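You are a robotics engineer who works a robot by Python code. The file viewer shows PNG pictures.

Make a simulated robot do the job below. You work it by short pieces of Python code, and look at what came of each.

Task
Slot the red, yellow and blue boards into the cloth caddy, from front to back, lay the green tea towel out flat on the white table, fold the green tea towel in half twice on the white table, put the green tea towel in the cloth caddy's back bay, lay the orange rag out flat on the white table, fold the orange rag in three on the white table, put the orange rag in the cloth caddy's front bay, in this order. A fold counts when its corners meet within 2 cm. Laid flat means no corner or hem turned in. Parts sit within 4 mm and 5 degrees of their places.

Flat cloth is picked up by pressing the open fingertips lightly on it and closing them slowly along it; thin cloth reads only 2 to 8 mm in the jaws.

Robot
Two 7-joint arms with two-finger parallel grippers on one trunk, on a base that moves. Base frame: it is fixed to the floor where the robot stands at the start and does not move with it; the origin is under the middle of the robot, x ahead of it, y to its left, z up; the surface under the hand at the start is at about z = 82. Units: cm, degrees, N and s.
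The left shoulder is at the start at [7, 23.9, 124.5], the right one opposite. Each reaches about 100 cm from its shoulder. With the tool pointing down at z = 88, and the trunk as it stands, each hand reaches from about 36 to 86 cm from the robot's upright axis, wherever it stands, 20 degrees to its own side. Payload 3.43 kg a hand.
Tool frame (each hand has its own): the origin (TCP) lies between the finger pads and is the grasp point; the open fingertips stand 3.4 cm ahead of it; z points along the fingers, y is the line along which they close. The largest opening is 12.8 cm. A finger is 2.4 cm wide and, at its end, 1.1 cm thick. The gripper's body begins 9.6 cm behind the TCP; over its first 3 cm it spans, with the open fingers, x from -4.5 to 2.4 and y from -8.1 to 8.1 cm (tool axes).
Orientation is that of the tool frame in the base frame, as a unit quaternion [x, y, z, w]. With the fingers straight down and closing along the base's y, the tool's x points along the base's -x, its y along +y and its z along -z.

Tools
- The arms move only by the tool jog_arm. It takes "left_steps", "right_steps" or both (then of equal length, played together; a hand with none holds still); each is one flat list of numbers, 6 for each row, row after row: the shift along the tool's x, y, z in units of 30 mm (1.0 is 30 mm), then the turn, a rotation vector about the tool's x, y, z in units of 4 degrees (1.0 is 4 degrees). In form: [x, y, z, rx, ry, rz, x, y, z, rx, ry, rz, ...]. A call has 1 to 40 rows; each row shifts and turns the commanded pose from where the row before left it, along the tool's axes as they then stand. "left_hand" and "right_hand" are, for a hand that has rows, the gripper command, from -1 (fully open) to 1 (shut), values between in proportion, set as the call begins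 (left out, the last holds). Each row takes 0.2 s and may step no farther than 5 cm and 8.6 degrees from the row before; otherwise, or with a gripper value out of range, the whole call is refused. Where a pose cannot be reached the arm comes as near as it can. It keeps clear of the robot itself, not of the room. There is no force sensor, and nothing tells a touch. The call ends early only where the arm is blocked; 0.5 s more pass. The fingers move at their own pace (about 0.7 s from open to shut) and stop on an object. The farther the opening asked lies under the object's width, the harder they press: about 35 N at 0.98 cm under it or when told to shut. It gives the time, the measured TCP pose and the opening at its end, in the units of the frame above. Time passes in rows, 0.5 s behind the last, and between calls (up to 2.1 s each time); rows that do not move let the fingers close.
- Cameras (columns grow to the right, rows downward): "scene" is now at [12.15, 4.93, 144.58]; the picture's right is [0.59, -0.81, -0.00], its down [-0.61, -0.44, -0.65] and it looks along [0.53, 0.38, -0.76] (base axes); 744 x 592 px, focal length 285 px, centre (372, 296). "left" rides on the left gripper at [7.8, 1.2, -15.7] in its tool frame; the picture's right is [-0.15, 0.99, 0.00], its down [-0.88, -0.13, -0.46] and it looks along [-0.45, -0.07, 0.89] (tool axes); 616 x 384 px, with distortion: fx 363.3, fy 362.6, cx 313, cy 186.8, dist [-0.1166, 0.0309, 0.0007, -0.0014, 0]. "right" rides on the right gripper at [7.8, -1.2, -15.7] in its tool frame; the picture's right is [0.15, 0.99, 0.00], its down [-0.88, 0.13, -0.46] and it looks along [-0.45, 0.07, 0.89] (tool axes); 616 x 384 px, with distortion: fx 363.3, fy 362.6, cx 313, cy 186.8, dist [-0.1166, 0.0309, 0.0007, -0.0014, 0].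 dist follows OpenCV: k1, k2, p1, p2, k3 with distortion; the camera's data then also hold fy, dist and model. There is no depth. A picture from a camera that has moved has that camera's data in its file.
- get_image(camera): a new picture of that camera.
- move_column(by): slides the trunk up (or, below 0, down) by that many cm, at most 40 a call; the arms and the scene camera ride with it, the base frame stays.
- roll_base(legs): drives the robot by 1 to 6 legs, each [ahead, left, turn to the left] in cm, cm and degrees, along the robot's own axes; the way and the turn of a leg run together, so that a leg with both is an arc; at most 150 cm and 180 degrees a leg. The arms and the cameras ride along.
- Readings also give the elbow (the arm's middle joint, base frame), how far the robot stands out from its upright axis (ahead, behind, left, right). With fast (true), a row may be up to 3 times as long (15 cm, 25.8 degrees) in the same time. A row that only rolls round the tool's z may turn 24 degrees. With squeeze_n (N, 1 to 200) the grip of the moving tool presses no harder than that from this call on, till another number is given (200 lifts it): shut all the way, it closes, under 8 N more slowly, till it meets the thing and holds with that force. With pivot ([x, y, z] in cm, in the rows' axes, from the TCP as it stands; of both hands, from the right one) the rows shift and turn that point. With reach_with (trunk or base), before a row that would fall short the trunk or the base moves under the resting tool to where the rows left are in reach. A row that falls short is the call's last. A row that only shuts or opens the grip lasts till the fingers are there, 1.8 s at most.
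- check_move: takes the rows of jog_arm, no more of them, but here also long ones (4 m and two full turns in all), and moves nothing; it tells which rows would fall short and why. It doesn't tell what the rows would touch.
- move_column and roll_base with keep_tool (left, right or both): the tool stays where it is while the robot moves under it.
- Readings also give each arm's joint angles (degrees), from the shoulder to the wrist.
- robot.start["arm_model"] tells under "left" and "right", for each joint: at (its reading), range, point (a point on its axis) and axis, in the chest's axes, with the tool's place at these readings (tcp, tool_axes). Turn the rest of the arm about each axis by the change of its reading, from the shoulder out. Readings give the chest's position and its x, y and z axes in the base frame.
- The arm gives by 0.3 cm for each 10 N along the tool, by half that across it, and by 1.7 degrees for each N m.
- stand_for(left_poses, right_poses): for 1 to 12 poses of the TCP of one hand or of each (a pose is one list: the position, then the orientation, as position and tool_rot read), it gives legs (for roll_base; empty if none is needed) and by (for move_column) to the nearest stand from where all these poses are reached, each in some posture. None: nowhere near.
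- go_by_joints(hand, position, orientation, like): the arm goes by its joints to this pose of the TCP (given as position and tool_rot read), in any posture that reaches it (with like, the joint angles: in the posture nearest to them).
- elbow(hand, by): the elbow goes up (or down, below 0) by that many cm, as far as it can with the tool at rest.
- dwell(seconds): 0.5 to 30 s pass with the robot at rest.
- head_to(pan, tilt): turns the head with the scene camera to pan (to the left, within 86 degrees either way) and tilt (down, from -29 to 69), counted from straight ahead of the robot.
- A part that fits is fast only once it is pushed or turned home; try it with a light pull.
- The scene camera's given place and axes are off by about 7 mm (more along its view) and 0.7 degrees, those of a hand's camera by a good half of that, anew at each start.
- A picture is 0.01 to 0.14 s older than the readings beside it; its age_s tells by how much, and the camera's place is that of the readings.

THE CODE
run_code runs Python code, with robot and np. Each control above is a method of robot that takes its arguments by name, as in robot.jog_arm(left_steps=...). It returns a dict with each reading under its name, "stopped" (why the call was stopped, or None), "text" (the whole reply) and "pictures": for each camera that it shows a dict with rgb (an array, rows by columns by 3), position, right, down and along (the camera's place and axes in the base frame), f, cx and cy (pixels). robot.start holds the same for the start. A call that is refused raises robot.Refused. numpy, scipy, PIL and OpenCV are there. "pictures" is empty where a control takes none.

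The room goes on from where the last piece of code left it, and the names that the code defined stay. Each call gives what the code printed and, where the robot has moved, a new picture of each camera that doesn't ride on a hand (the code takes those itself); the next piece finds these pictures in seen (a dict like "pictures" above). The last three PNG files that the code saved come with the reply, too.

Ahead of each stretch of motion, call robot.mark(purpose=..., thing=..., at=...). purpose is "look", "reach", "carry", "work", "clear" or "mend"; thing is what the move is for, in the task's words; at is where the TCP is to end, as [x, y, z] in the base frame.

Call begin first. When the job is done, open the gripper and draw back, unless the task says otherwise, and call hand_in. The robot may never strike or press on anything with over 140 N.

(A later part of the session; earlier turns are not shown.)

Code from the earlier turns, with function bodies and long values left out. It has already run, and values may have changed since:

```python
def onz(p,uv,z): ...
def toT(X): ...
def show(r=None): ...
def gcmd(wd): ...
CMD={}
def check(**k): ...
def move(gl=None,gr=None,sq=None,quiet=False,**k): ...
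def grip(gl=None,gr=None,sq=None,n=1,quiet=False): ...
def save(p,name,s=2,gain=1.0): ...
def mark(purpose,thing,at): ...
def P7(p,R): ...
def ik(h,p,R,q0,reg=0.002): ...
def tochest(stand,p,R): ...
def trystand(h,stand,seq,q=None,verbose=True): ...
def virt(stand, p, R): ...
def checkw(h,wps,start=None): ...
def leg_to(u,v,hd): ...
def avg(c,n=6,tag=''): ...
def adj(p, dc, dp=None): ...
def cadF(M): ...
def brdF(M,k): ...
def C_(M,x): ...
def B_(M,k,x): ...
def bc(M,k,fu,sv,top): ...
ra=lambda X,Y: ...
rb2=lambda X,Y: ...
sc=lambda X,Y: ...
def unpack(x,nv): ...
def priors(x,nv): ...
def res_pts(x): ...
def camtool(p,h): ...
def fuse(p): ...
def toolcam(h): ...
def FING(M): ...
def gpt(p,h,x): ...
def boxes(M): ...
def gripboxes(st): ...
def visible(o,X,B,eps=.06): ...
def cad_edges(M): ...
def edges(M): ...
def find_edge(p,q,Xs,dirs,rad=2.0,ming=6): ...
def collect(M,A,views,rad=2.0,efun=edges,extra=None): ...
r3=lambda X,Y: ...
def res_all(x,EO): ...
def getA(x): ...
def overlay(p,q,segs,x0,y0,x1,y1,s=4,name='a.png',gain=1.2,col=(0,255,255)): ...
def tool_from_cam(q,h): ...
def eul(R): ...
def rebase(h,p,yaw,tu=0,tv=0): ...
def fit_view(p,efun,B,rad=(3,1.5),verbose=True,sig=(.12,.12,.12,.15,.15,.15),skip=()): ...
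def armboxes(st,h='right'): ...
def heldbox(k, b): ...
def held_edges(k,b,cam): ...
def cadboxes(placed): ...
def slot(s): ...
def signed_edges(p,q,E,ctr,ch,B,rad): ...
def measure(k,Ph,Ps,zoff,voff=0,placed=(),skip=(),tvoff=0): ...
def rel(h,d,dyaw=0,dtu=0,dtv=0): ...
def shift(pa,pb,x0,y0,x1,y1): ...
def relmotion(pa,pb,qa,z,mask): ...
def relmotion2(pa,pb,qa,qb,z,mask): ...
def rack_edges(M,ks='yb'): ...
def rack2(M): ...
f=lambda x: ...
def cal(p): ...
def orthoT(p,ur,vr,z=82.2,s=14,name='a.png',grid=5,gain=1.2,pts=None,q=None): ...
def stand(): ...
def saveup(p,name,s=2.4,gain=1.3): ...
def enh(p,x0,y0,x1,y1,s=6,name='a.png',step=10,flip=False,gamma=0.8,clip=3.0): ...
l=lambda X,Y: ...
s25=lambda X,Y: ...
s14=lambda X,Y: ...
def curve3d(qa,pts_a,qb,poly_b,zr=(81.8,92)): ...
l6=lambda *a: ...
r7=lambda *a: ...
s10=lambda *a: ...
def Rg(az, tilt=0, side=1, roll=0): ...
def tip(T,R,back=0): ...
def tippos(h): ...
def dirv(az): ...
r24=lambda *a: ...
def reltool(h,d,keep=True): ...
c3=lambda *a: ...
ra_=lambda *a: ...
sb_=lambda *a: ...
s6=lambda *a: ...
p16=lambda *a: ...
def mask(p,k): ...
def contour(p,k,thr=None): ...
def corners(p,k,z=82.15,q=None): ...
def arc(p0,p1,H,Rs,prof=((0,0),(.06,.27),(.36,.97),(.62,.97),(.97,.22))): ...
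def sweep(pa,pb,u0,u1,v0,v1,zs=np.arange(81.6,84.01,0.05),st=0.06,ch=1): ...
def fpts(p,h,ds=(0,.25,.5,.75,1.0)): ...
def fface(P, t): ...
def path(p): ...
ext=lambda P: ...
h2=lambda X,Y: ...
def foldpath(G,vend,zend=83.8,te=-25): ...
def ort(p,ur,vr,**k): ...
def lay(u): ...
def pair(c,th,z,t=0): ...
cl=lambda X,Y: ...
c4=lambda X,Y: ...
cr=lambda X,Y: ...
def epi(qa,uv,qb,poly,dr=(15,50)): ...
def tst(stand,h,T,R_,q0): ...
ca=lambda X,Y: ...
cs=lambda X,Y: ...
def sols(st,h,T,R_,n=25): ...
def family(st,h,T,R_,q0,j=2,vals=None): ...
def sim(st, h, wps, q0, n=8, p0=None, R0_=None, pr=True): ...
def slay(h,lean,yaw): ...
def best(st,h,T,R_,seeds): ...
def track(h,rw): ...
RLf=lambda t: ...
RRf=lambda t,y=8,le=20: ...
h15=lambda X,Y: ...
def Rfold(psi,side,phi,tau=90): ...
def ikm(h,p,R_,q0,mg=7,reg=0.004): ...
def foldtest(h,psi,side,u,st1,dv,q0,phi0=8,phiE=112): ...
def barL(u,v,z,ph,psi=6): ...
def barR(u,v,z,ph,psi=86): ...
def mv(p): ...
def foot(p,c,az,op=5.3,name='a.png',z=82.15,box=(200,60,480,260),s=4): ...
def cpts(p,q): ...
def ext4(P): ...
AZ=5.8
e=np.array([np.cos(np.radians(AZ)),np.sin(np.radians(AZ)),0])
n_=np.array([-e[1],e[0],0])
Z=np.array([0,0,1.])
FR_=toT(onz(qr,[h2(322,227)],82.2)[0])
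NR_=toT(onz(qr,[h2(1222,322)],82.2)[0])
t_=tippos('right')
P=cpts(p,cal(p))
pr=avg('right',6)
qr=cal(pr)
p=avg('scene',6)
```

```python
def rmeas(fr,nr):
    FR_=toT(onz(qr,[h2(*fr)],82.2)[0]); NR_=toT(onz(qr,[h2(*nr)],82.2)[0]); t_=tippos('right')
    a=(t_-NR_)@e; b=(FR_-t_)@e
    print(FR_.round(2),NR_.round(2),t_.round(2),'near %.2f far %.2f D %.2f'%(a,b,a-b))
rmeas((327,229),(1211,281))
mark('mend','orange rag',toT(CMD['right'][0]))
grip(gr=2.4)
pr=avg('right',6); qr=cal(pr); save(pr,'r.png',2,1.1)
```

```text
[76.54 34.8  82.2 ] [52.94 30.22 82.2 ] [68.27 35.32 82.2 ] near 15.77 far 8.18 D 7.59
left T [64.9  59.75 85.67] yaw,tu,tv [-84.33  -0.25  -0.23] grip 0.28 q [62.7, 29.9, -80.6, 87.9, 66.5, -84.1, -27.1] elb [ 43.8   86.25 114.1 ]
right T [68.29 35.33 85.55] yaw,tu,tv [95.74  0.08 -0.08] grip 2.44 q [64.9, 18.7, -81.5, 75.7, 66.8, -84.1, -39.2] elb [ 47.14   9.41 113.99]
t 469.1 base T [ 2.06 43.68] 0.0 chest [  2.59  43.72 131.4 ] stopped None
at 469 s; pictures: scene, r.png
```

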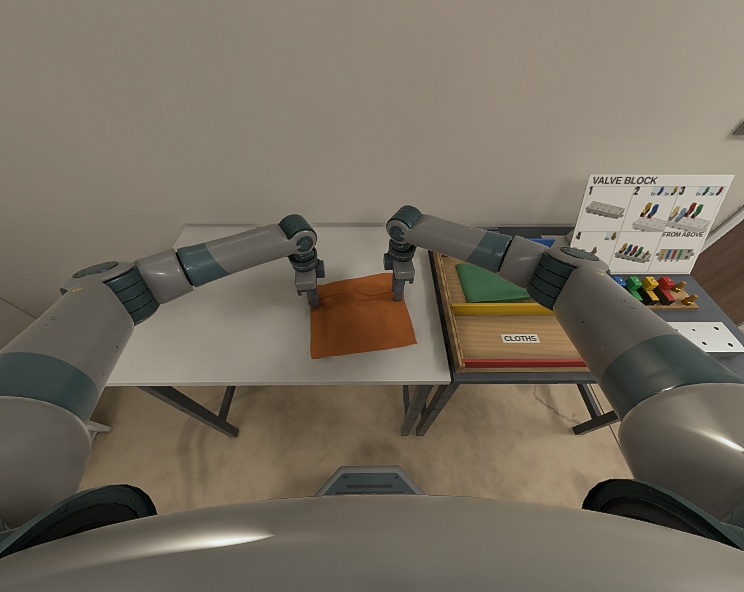

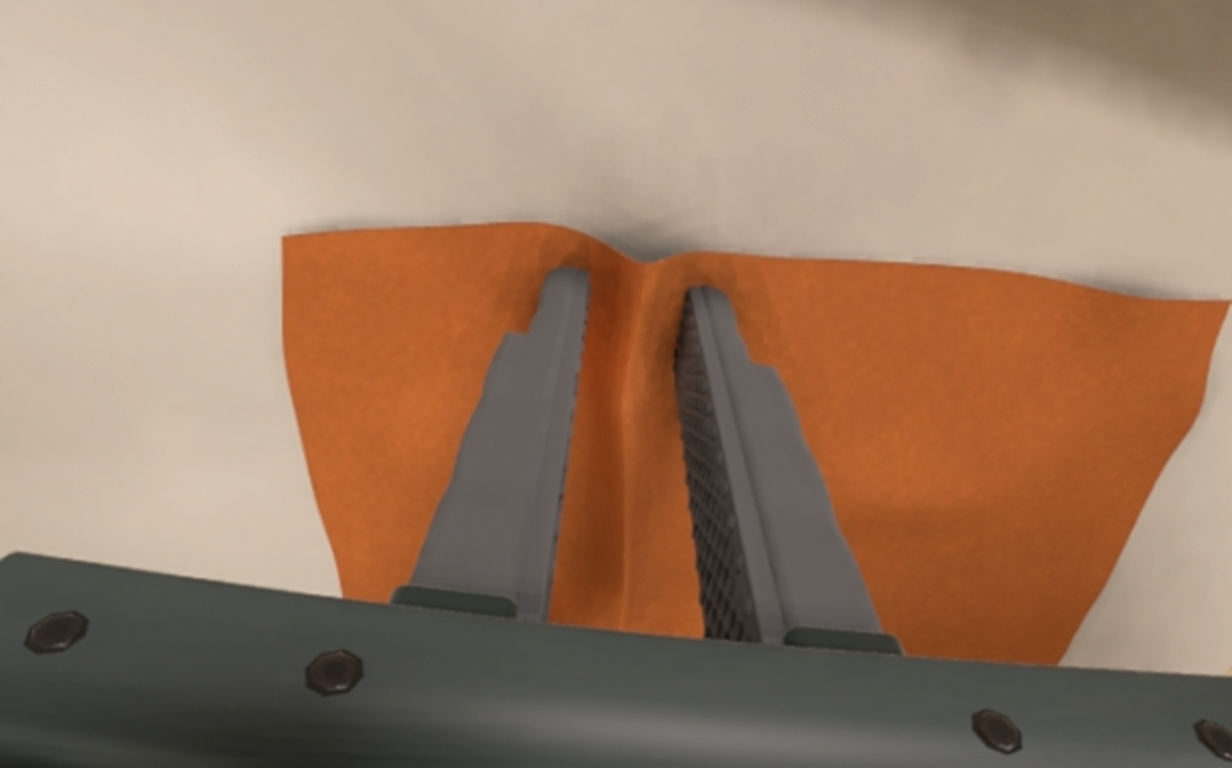

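```python
mark('mend','orange rag',toT(CMD['right'][0])+1.1*e)
grip(gr=4.4,quiet=True)
move(R=[rel('right',0.6*Z),rel('right',0.6*Z+1.1*e)],keep=True,v=5,rnd=0.2)
pr=avg('right',6); qr=cal(pr); save(pr,'r.png',2,1.1)
p=avg('scene',6); enh(p,290,270,430,370,s=9,name='s.png',gamma=0.7)
P=cpts(p,cal(p)); print(ext4(P))
```

```text
left T [64.9  59.74 85.67] yaw,tu,tv [-84.33  -0.33  -0.15] grip 0.28 q [62.7, 29.9, -80.6, 88.0, 66.5, -84.2, -27.1] elb [ 43.8   86.25 114.1 ]
right T [69.35 35.12 85.91] yaw,tu,tv [95.74  0.08  0.08] grip 4.43 q [65.4, 18.1, -81.2, 73.7, 67.3, -84.2, -40.7] elb [ 47.34   9.77 114.4 ]
t 470.8 base T [ 2.06 43.68] -0.1 chest [  2.7   43.67 131.29] stopped None
[array([47.59, 58.86]), array([72.4 , 59.61]), array([77.83, 35.97]), array([51.23, 31.11])]
at 471 s; pictures: scene, r.png, s.png
```

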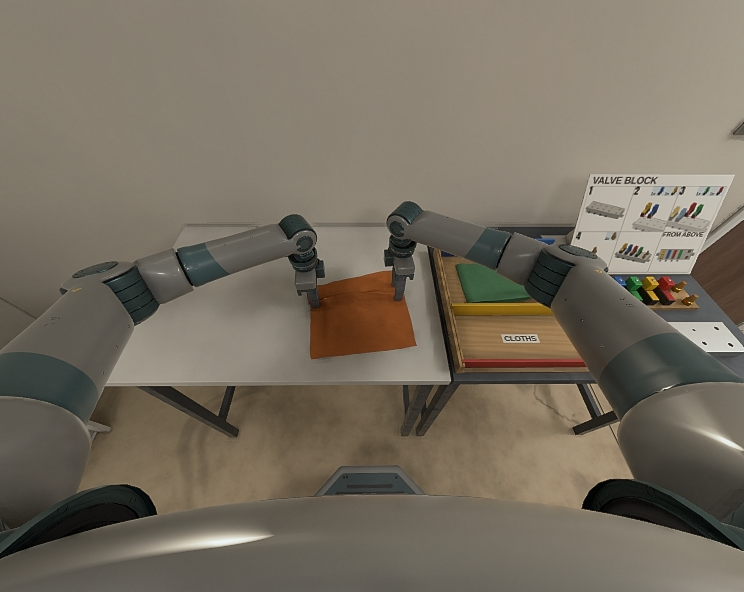

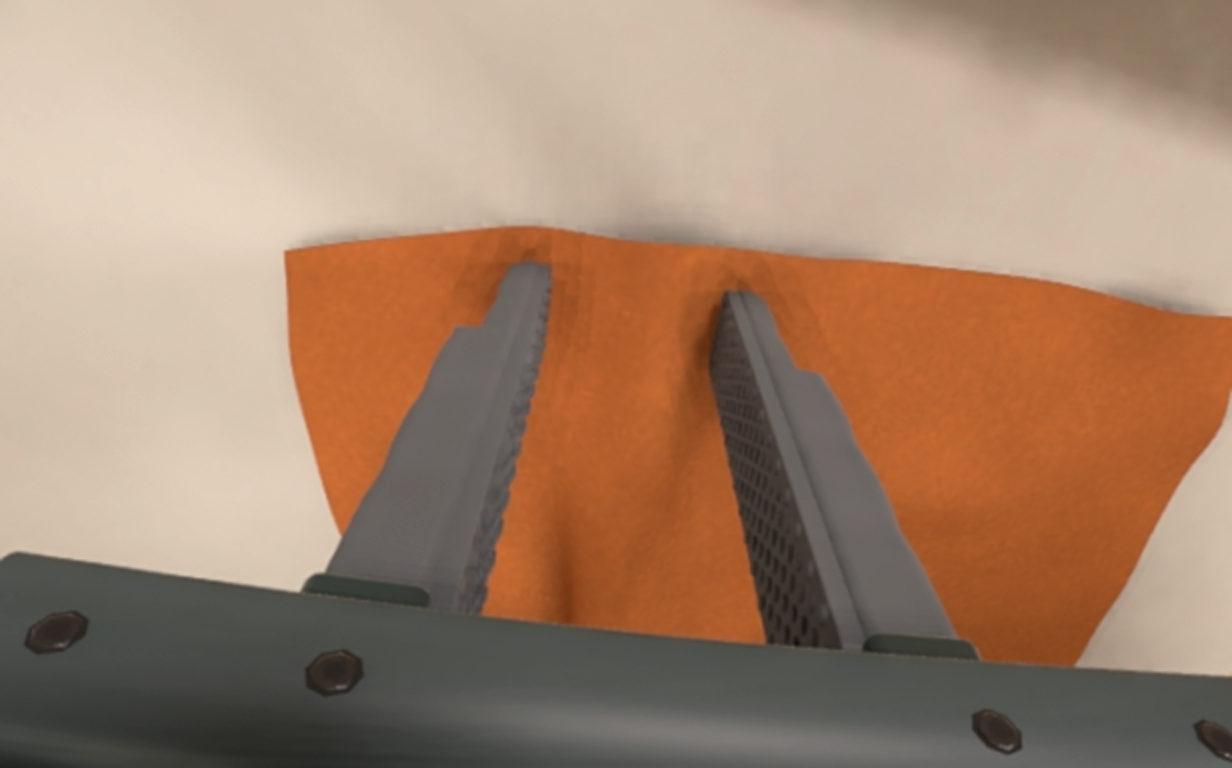

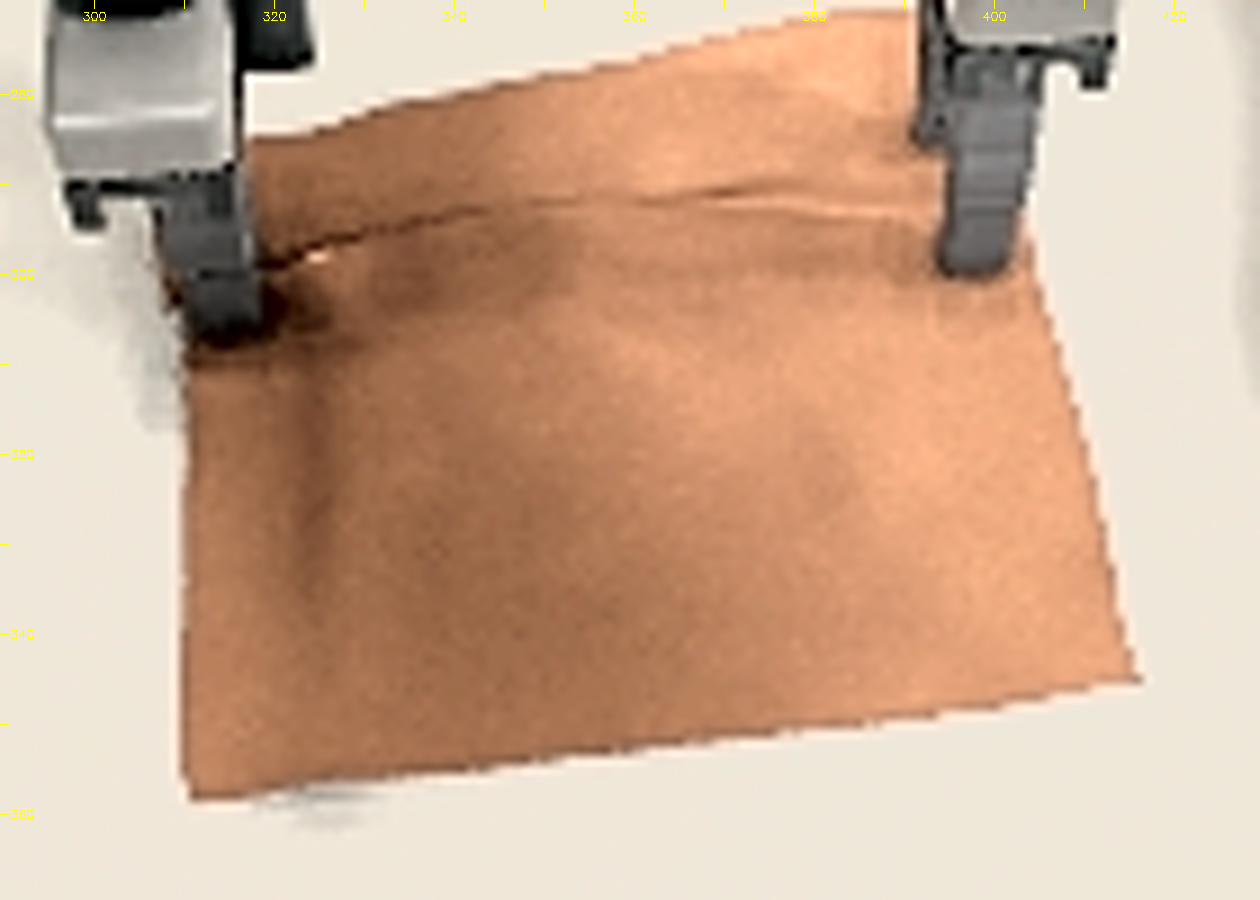

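```python
FR_=toT(onz(qr,[h2(286,251)],82.2)[0]); t_=tippos('right'); NR_=np.array([51.3,31.0,82.2])
print(FR_.round(2),t_.round(2),'near',(t_-NR_)@e,'far',(FR_-t_)@e, np.linalg.norm((FR_-NR_)[:2]), toT(CMD['right'][0]))
E_=[toT(onz(qr,[h2(*uv)],82.2)[0]).round(2) for uv in ((286,251),(400,238),(530,226),(640,241),(740,251),(900,264),(1050,282),(1180,313),(1230,316))]
for x in E_: print(x, (x-t_)@e, (x-t_)@n_)
enh(pr,220,90,420,220,s=6,name='r.png',gamma=0.8)
```

```text
[78.69 35.66 82.2 ] [69.34 35.12 82.56] near 18.36804599778204 far 9.353356670136195 27.784524395360982 [69.46 35.23 86.  ]
[78.69 35.66 82.2 ] 9.352658961910999 -0.40973294856209735
[75.69 34.6  82.2 ] 6.260897160410711 -1.161137608371769
[72.43 33.5  82.2 ] 2.9064241227276297 -1.9260628592670332
[69.58 33.21 82.2 ] 0.0417077763825204 -1.926567817855983
[66.98 32.83 82.2 ] -2.5833834595018432 -2.041876114535265
[62.7  32.09 82.2 ] -6.916254553204437 -2.345566887125553
[58.34 31.46 82.2 ] -11.31759991092321 -2.531736277970046
[53.94 31.27 82.2 ] -15.714275726234643 -2.2761159050425523
[52.31 30.93 82.2 ] -17.370290422667765 -2.4496535816361384
at 471 s; pictures: r.png
```

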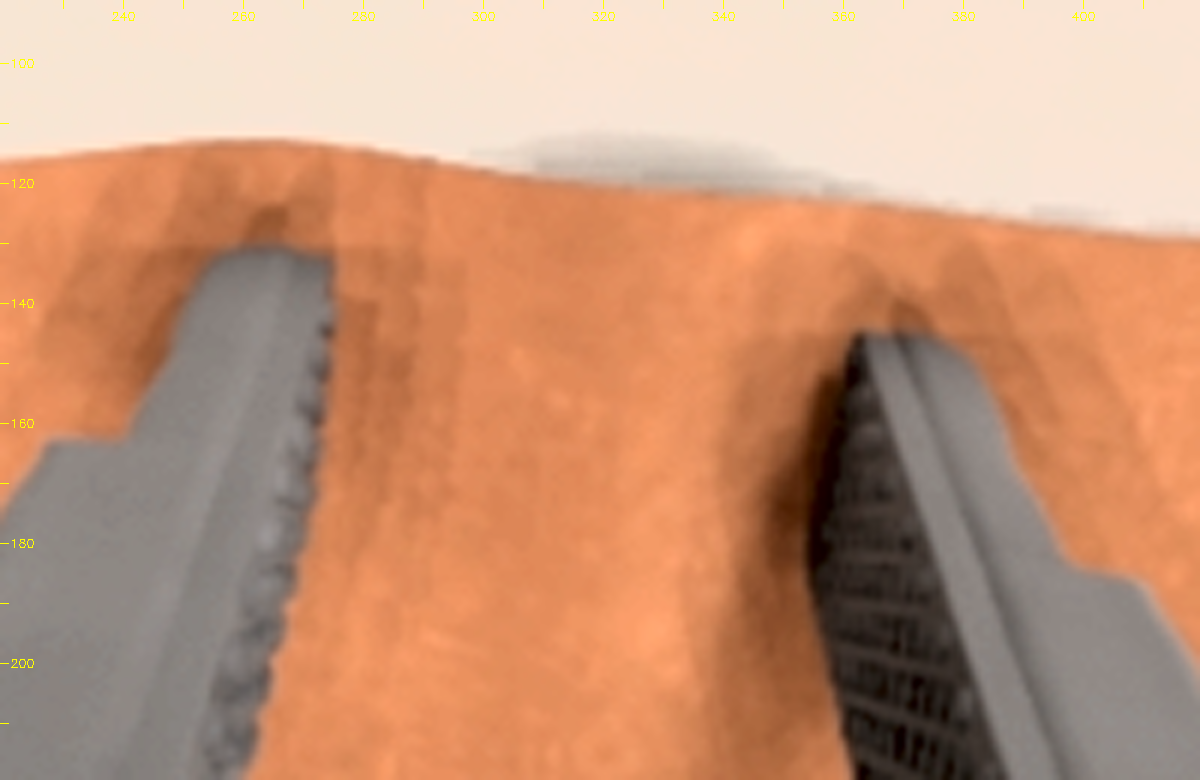

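```python
mark('mend','orange rag',toT(CMD['right'][0])+0.6*e-0.7*Z)
move(R=[rel('right',0.3*Z+0.15*e),rel('right',0.2*Z+0.6*e),rel('right',-0.72*Z+0.6*e)],keep=True,v=4,rnd=0.15,quiet=True)
print(tippos('right'))
pr=avg('right',6); qr=cal(pr); save(pr,'r0.png',2,1.1)
grip(gr=0,sq=6)
pr=avg('right',6); qr=cal(pr); save(pr,'r.png',2,1.1)
p=avg('scene',6); enh(p,290,270,430,370,s=9,name='s.png',gamma=0.7)
P=cpts(p,cal(p)); print(ext4(P))
```

```text
[69.77 35.49 82.13]
left T [64.89 59.74 85.67] yaw,tu,tv [-84.33  -0.25  -0.23] grip 0.28 q [62.7, 29.9, -80.6, 88.0, 66.5, -84.1, -27.1] elb [ 43.8   86.25 114.1 ]
right T [69.83 35.49 85.49] yaw,tu,tv [95.99 -0.01 -0.16] grip 0.2 q [65.3, 17.3, -81.1, 71.9, 66.9, -83.6, -41.9] elb [ 47.71   9.8  114.37]
t 475.7 base T [ 2.06 43.69] 0.0 chest [  2.59  43.75 131.31] stopped None
[array([47.56, 56.51]), array([71.98, 59.89]), array([76.52, 36.04]), array([55.89, 29.23])]
at 476 s; pictures: scene, r0.png, r.png, s.png
```

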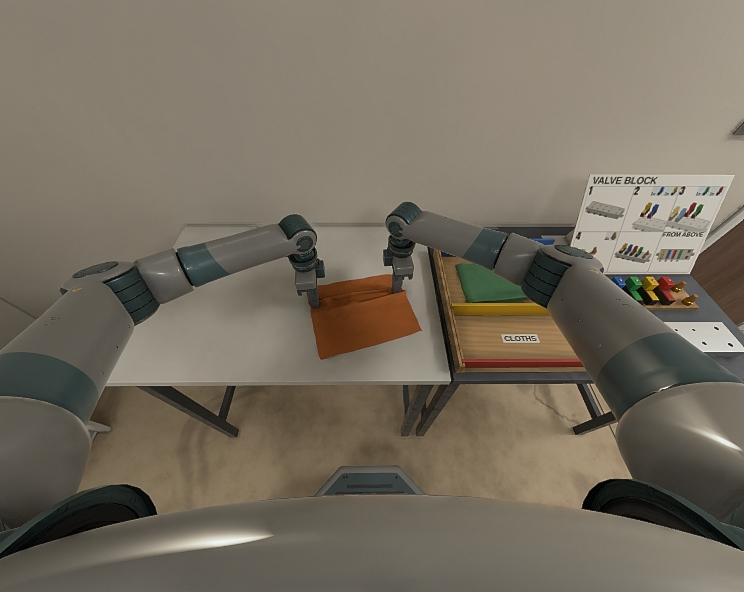

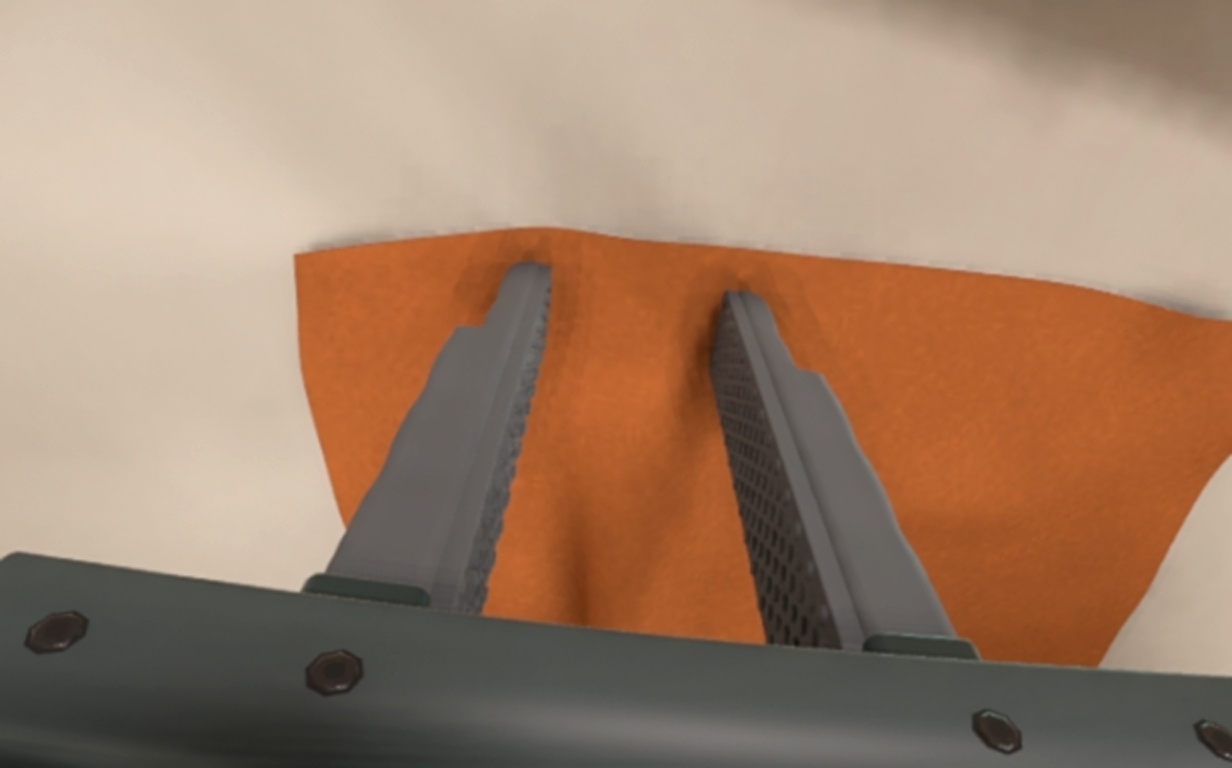

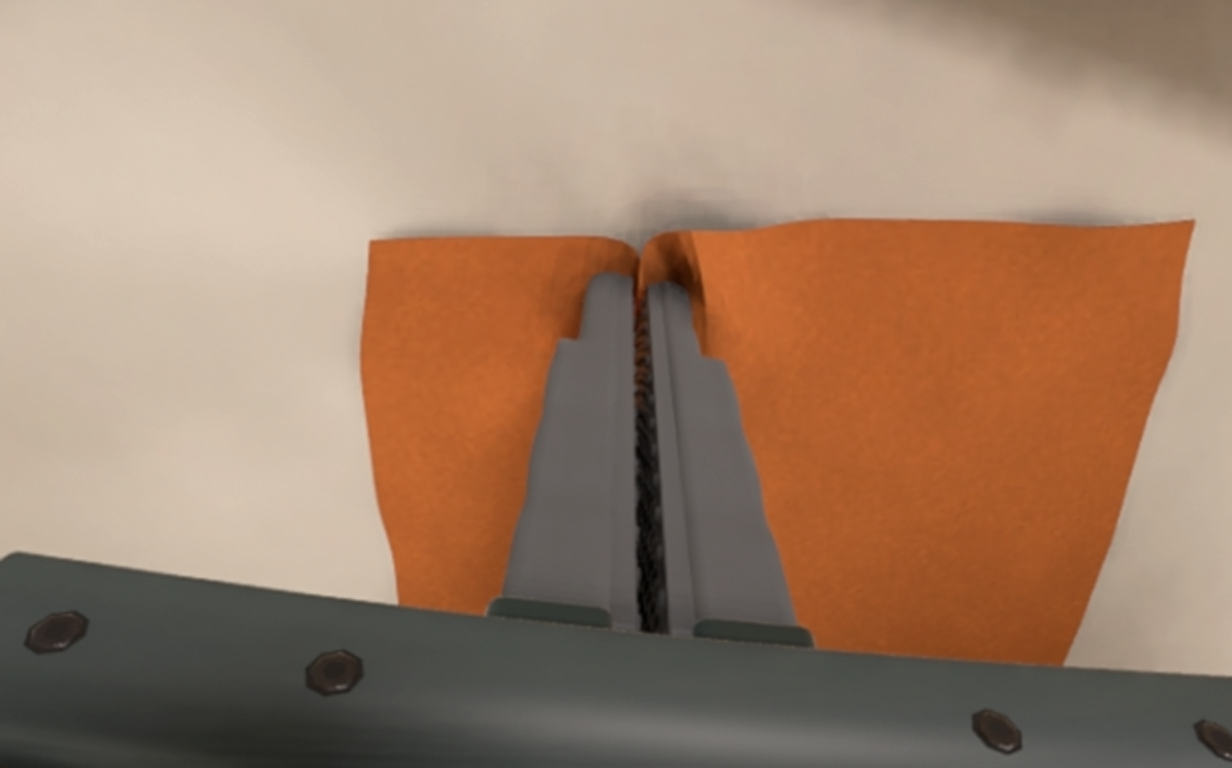

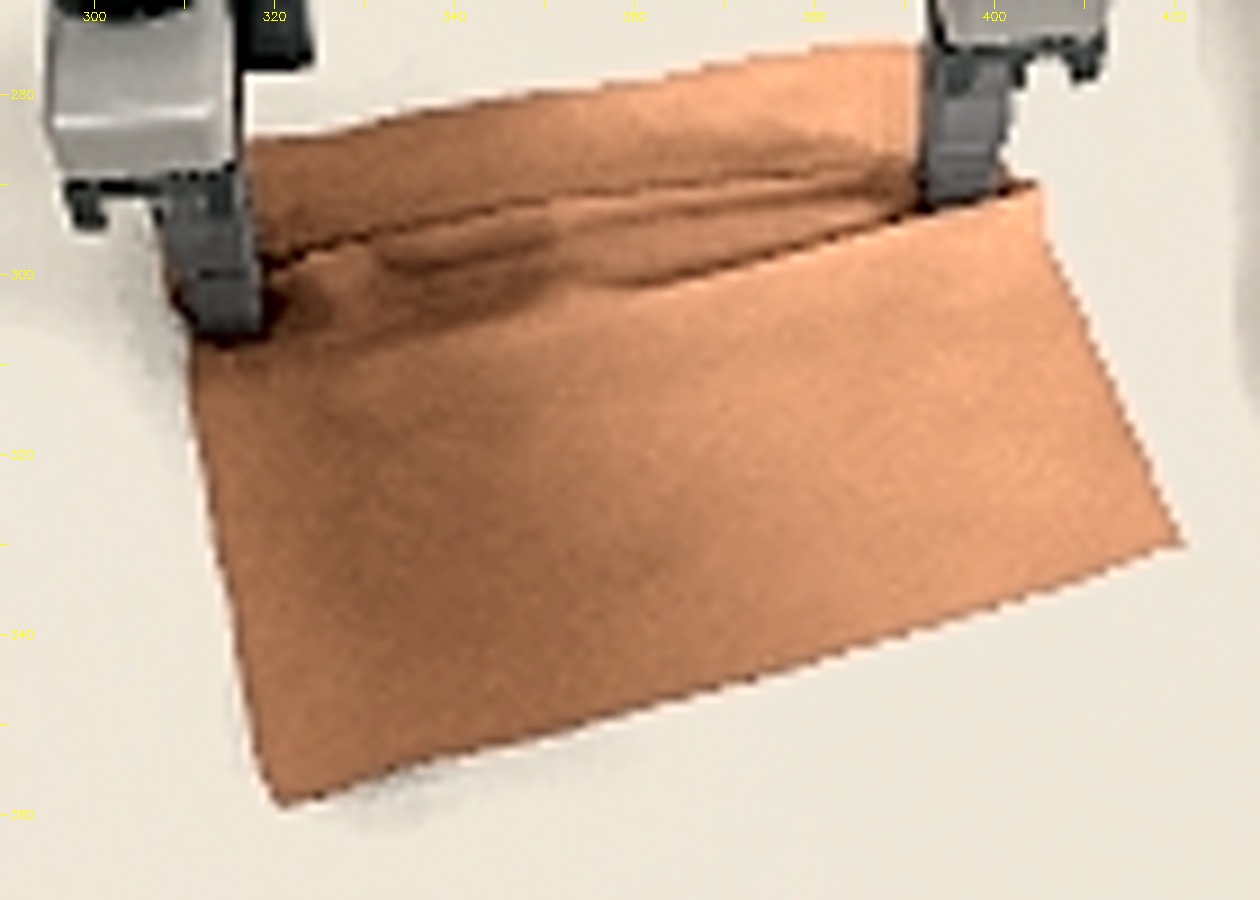

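```python
grip(gr=0,sq=200,quiet=True)
pr=avg('right',6); qr=cal(pr); pl=avg('left',6); ql=cal(pl); save(pl,'l.png',2,1.2); save(pr,'r.png',2,1.1)
rmeas((370,240),(1195,220))
p=avg('scene',6); orthoT(p,(42,84),(22,68),z=82.15,s=24,name='o.png')
P=cpts(p,cal(p)); print(ext4(P)); show()
```

```text
[76.95 34.99 82.2 ] [56.11 28.91 82.2 ] [69.91 35.41 82.15] near 14.38 far 6.96 D 7.43
[array([47.56, 56.51]), array([71.99, 59.89]), array([76.52, 36.04]), array([55.89, 29.23])]
left T [64.89 59.74 85.67] yaw,tu,tv [-84.33  -0.25  -0.23] grip 0.28 q [62.7, 29.9, -80.6, 88.0, 66.5, -84.1, -27.1] elb [ 43.8   86.25 114.1 ]
right T [69.92 35.41 85.5 ] yaw,tu,tv [95.99  0.08  0.08] grip 0.19 q [65.3, 17.2, -81.0, 71.6, 67.2, -83.7, -42.2] elb [ 47.71   9.8  114.37]
t 476.3 base T [ 2.06 43.69] 0.0 chest [  2.59  43.75 131.31] stopped None
at 476 s; pictures: scene, l.png, r.png, o.png
```

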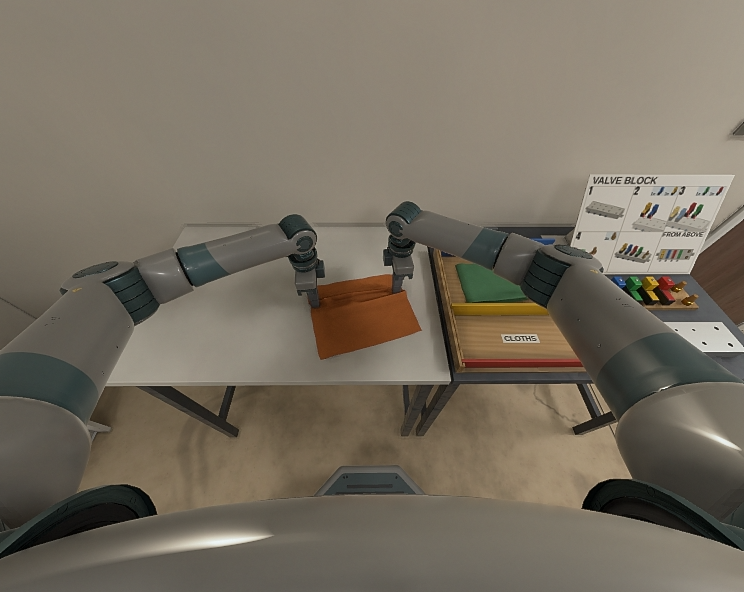

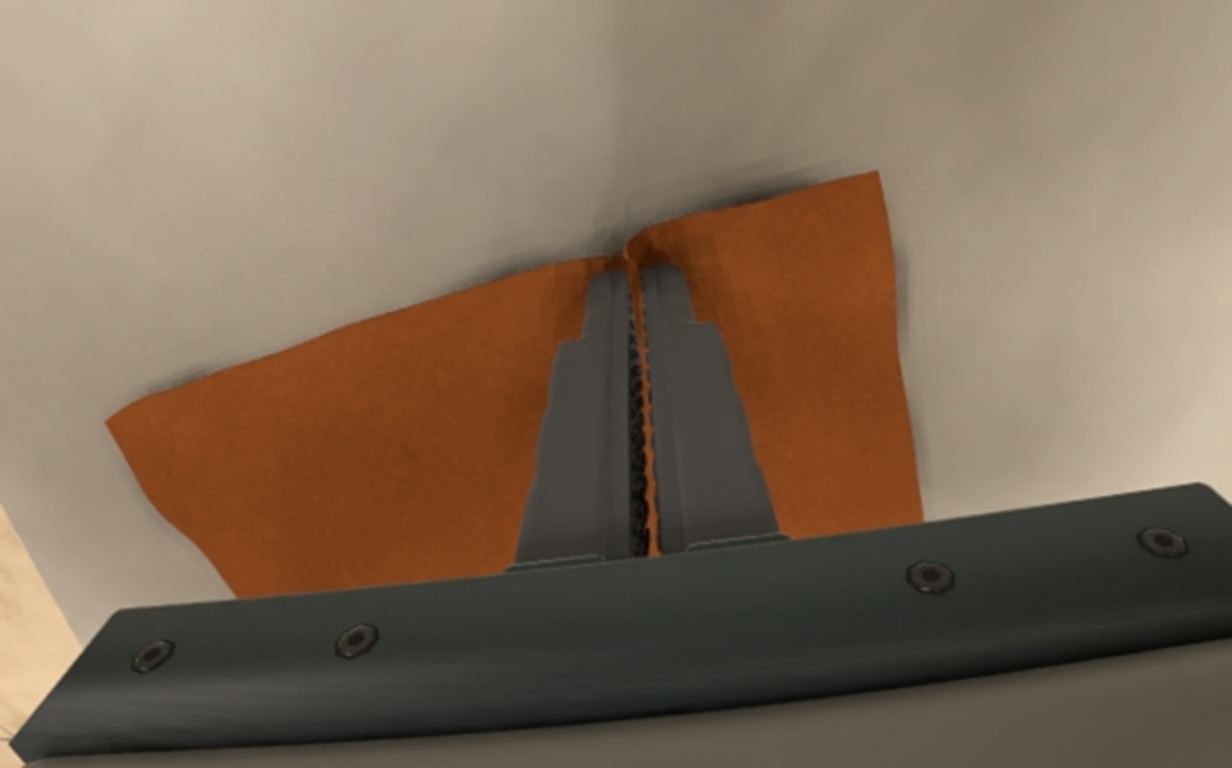

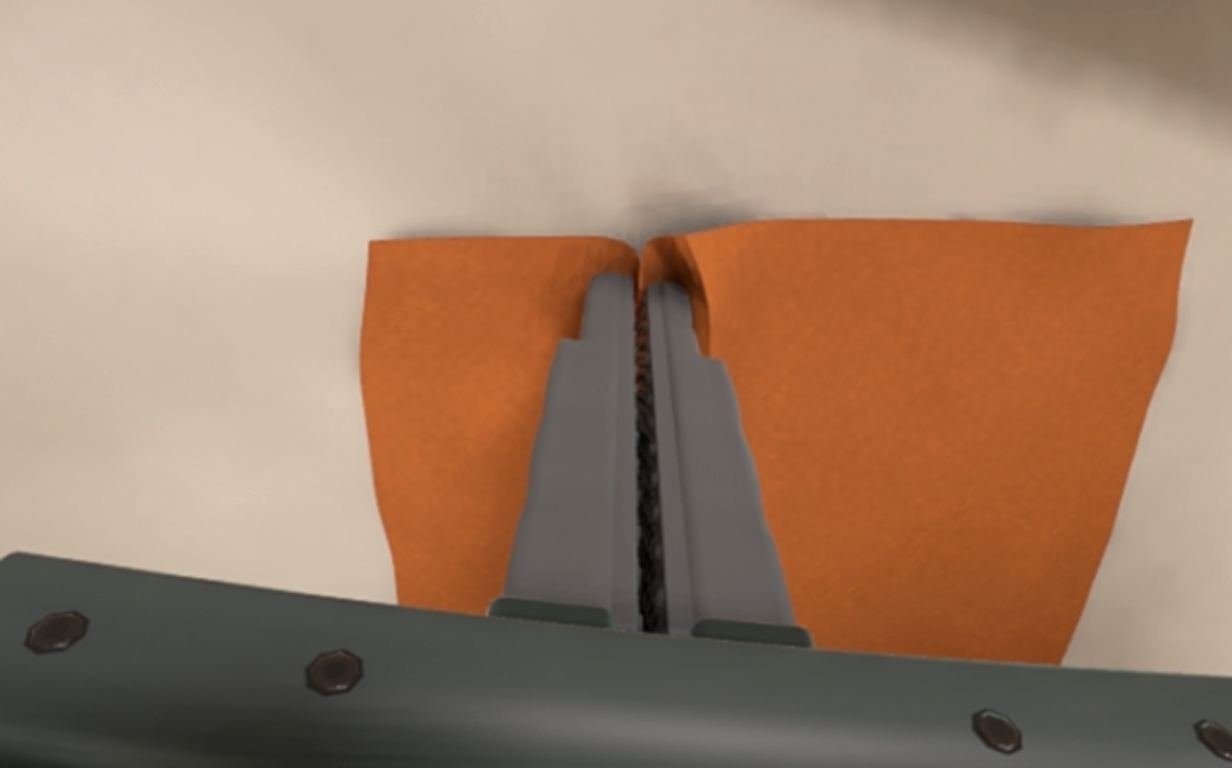

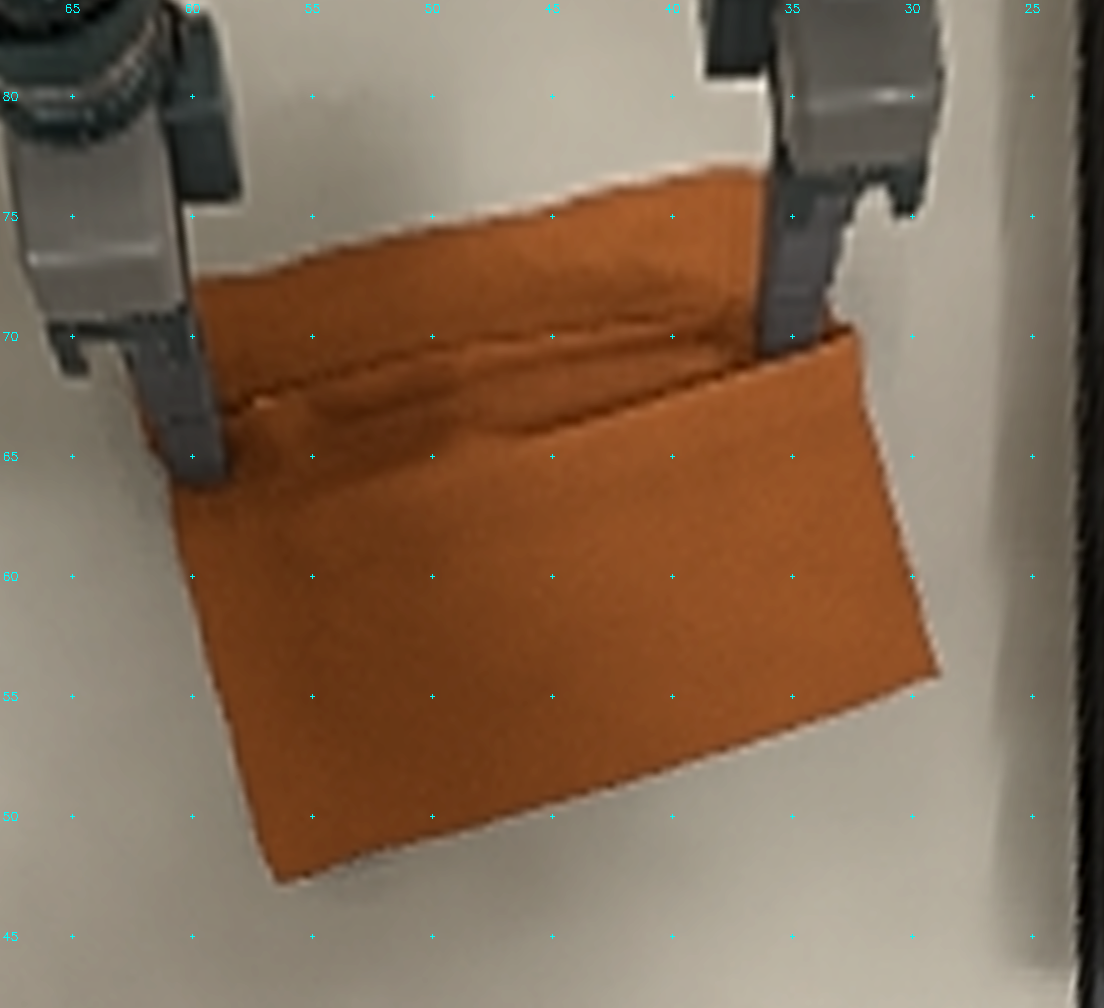

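```python
A2=16.3
e2=np.array([np.cos(np.radians(A2)),np.sin(np.radians(A2)),0]); n2=np.array([-e2[1],e2[0],0])
NLc=np.array([47.3,56.5,0]); NRc=np.array([55.85,28.95,0])
OL=NLc-1.8*n2; OR=NRc+2.05*n2
print('spacing',np.linalg.norm(OL-OR), (tippos('left')-OL)@e2,(tippos('left')-OL)@n2,(tippos('right')-OR)@e2,(tippos('right')-OR)@n2)
def WL(x,z,az,t,dn=0): return tip(OL+x*e2+dn*n2+z*Z,Rg(az,t))
def WR(x,z,az,t,dn=0): return tip(OR+x*e2+dn*n2+z*Z,Rg(az,t,-1))
Lw=[WL(16.1,84.6,9,3),WL(12.4,87.0,14,12),WL(8.6,87.3,16.5,20),WL(5.6,86.1,16.5,26)]
Rw=[WR(14.9,84.6,9,3),WR(12.1,87.0,14,12),WR(8.6,87.2,16.5,20),WR(5.8,86.1,16.5,26)]
c=check(L=Lw,R=Rw,v=10,rnd=1.5)
c=check(L=Lw+[WL(2.3,83.9,16.5,30),WL(-1.5,89,16.5,30)],R=Rw+[WR(2.7,83.9,16.5,30),WR(-1.5,89,16.5,30)],v=10,rnd=1.5)
```

```text
spacing 24.99683003112682 17.804642447110364 -0.04583408158856881 15.308798175264865 0.20509282382383281
9 rows: every row is in reach
15 rows: every row is in reach
at 476 s; pictures: scene
```

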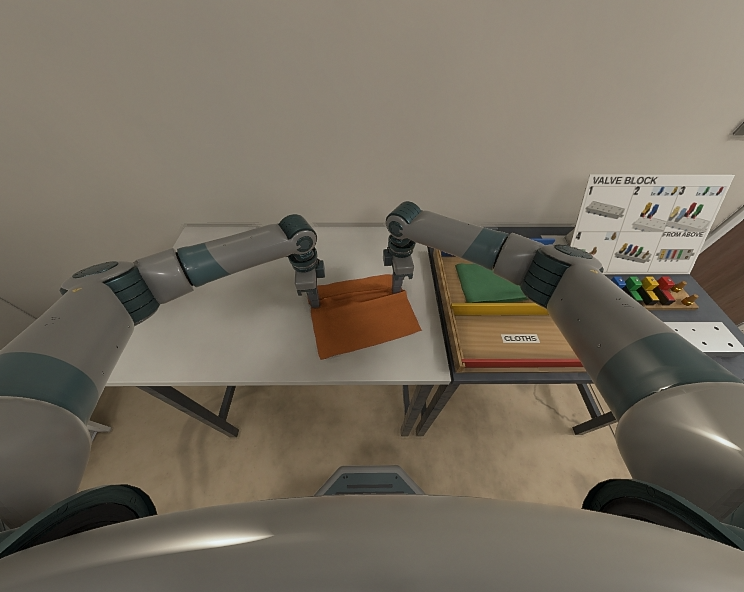

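```python
mark('work','orange rag',(Lw[-1][0]+Rw[-1][0])/2)
move(L=Lw,R=Rw,v=8,rnd=1.5)
pr=avg('right',6); qr=cal(pr); pl=avg('left',6); ql=cal(pl); save(pl,'l.png',2,1.3); save(pr,'r.png',2,1.1)
p=avg('scene',6); orthoT(p,(42,84),(22,68),z=82.15,s=24,name='o.png')
P=cpts(p,cal(p)); print(ext4(P)); print(tippos('left'),tippos('right'))
```

```text
left T [51.97 55.81 88.76] yaw,tu,tv [-75.23   7.34 -24.67] grip 0.22 q [57.2, 30.5, -90.0, 125.7, 32.8, -101.9, 17.5] elb [ 41.36  86.33 110.36]
right T [59.5  32.15 88.83] yaw,tu,tv [104.61   7.24 -24.93] grip 0.19 q [59.2, 37.1, -85.6, 117.3, 38.0, -77.1, -23.5] elb [ 39.97  -3.29 112.72]
t 479.3 base T [ 2.06 43.69] 0.0 chest [  2.68  43.65 131.12] stopped None
[array([49.46, 51.84]), array([61.28, 51.7 ]), array([65.53, 33.27]), array([55.14, 29.01])]
[53.35 56.24 85.74] [60.9  32.57 85.82]
at 479 s; pictures: scene, l.png, r.png, o.png
```

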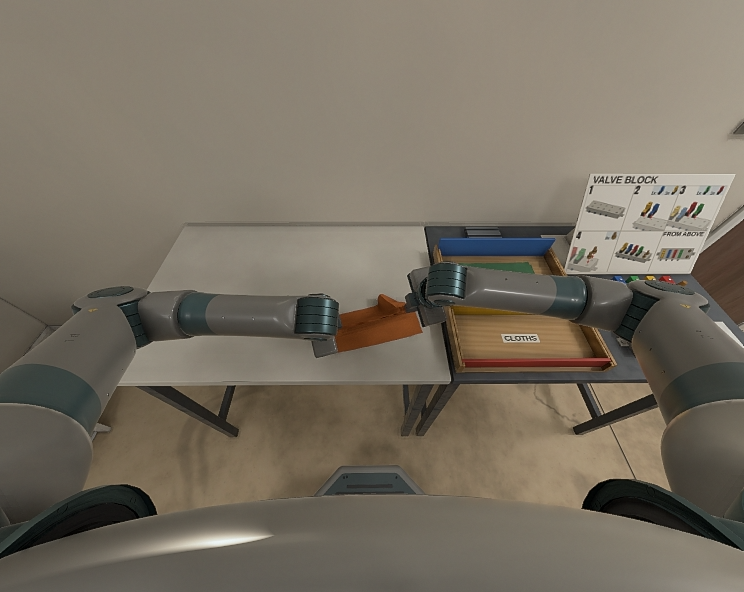

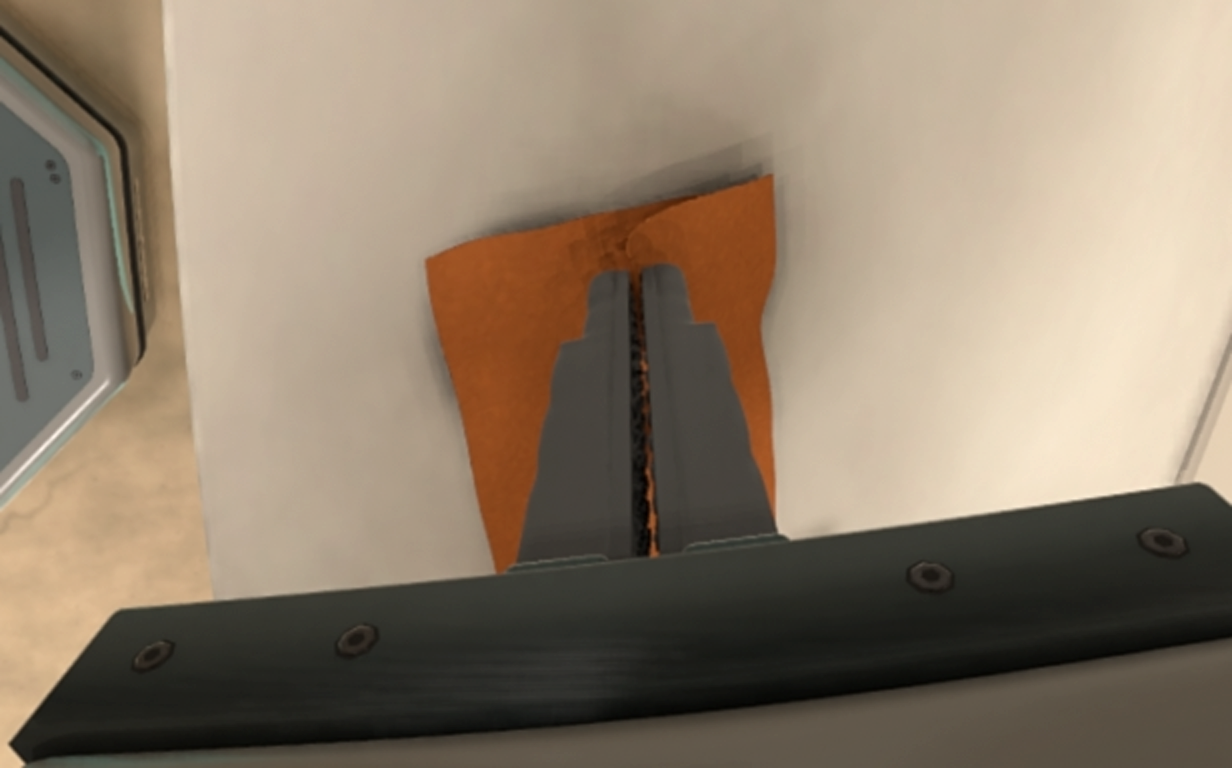

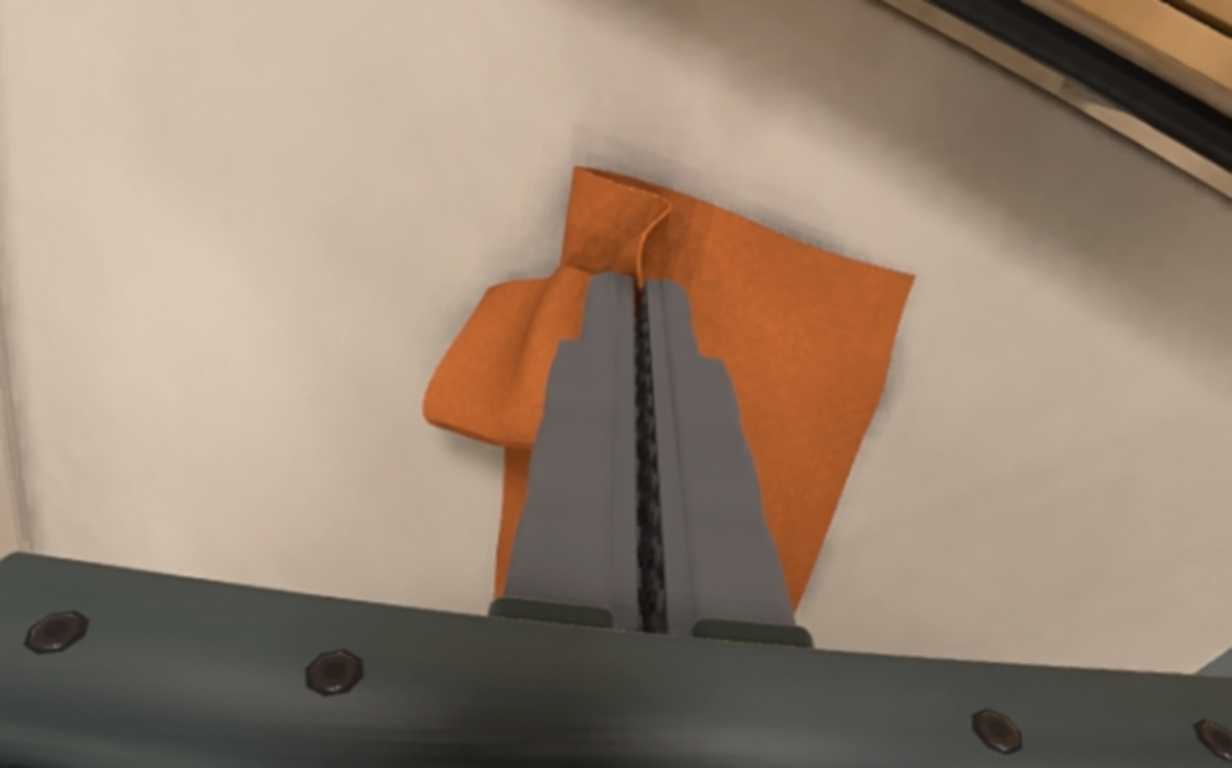

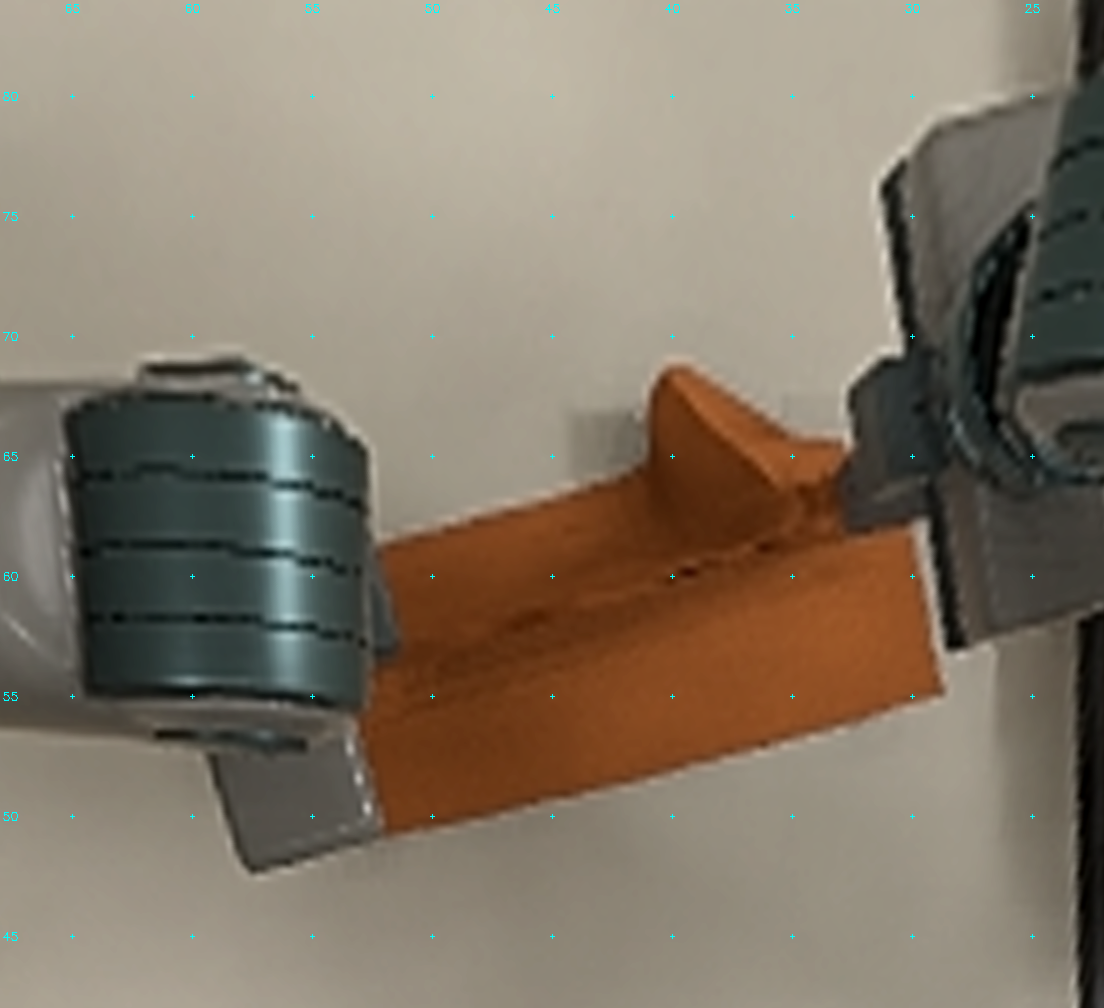

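```python
enh(pr,195,70,365,250,s=7,name='r.png',gamma=0.8)
enh(p,330,280,430,360,s=12,name='s.png',gamma=0.8)
enh(pl,200,60,410,200,s=6,name='l.png',gamma=0.7)
```

```text
at 479 s; pictures: r.png, s.png, l.png
```

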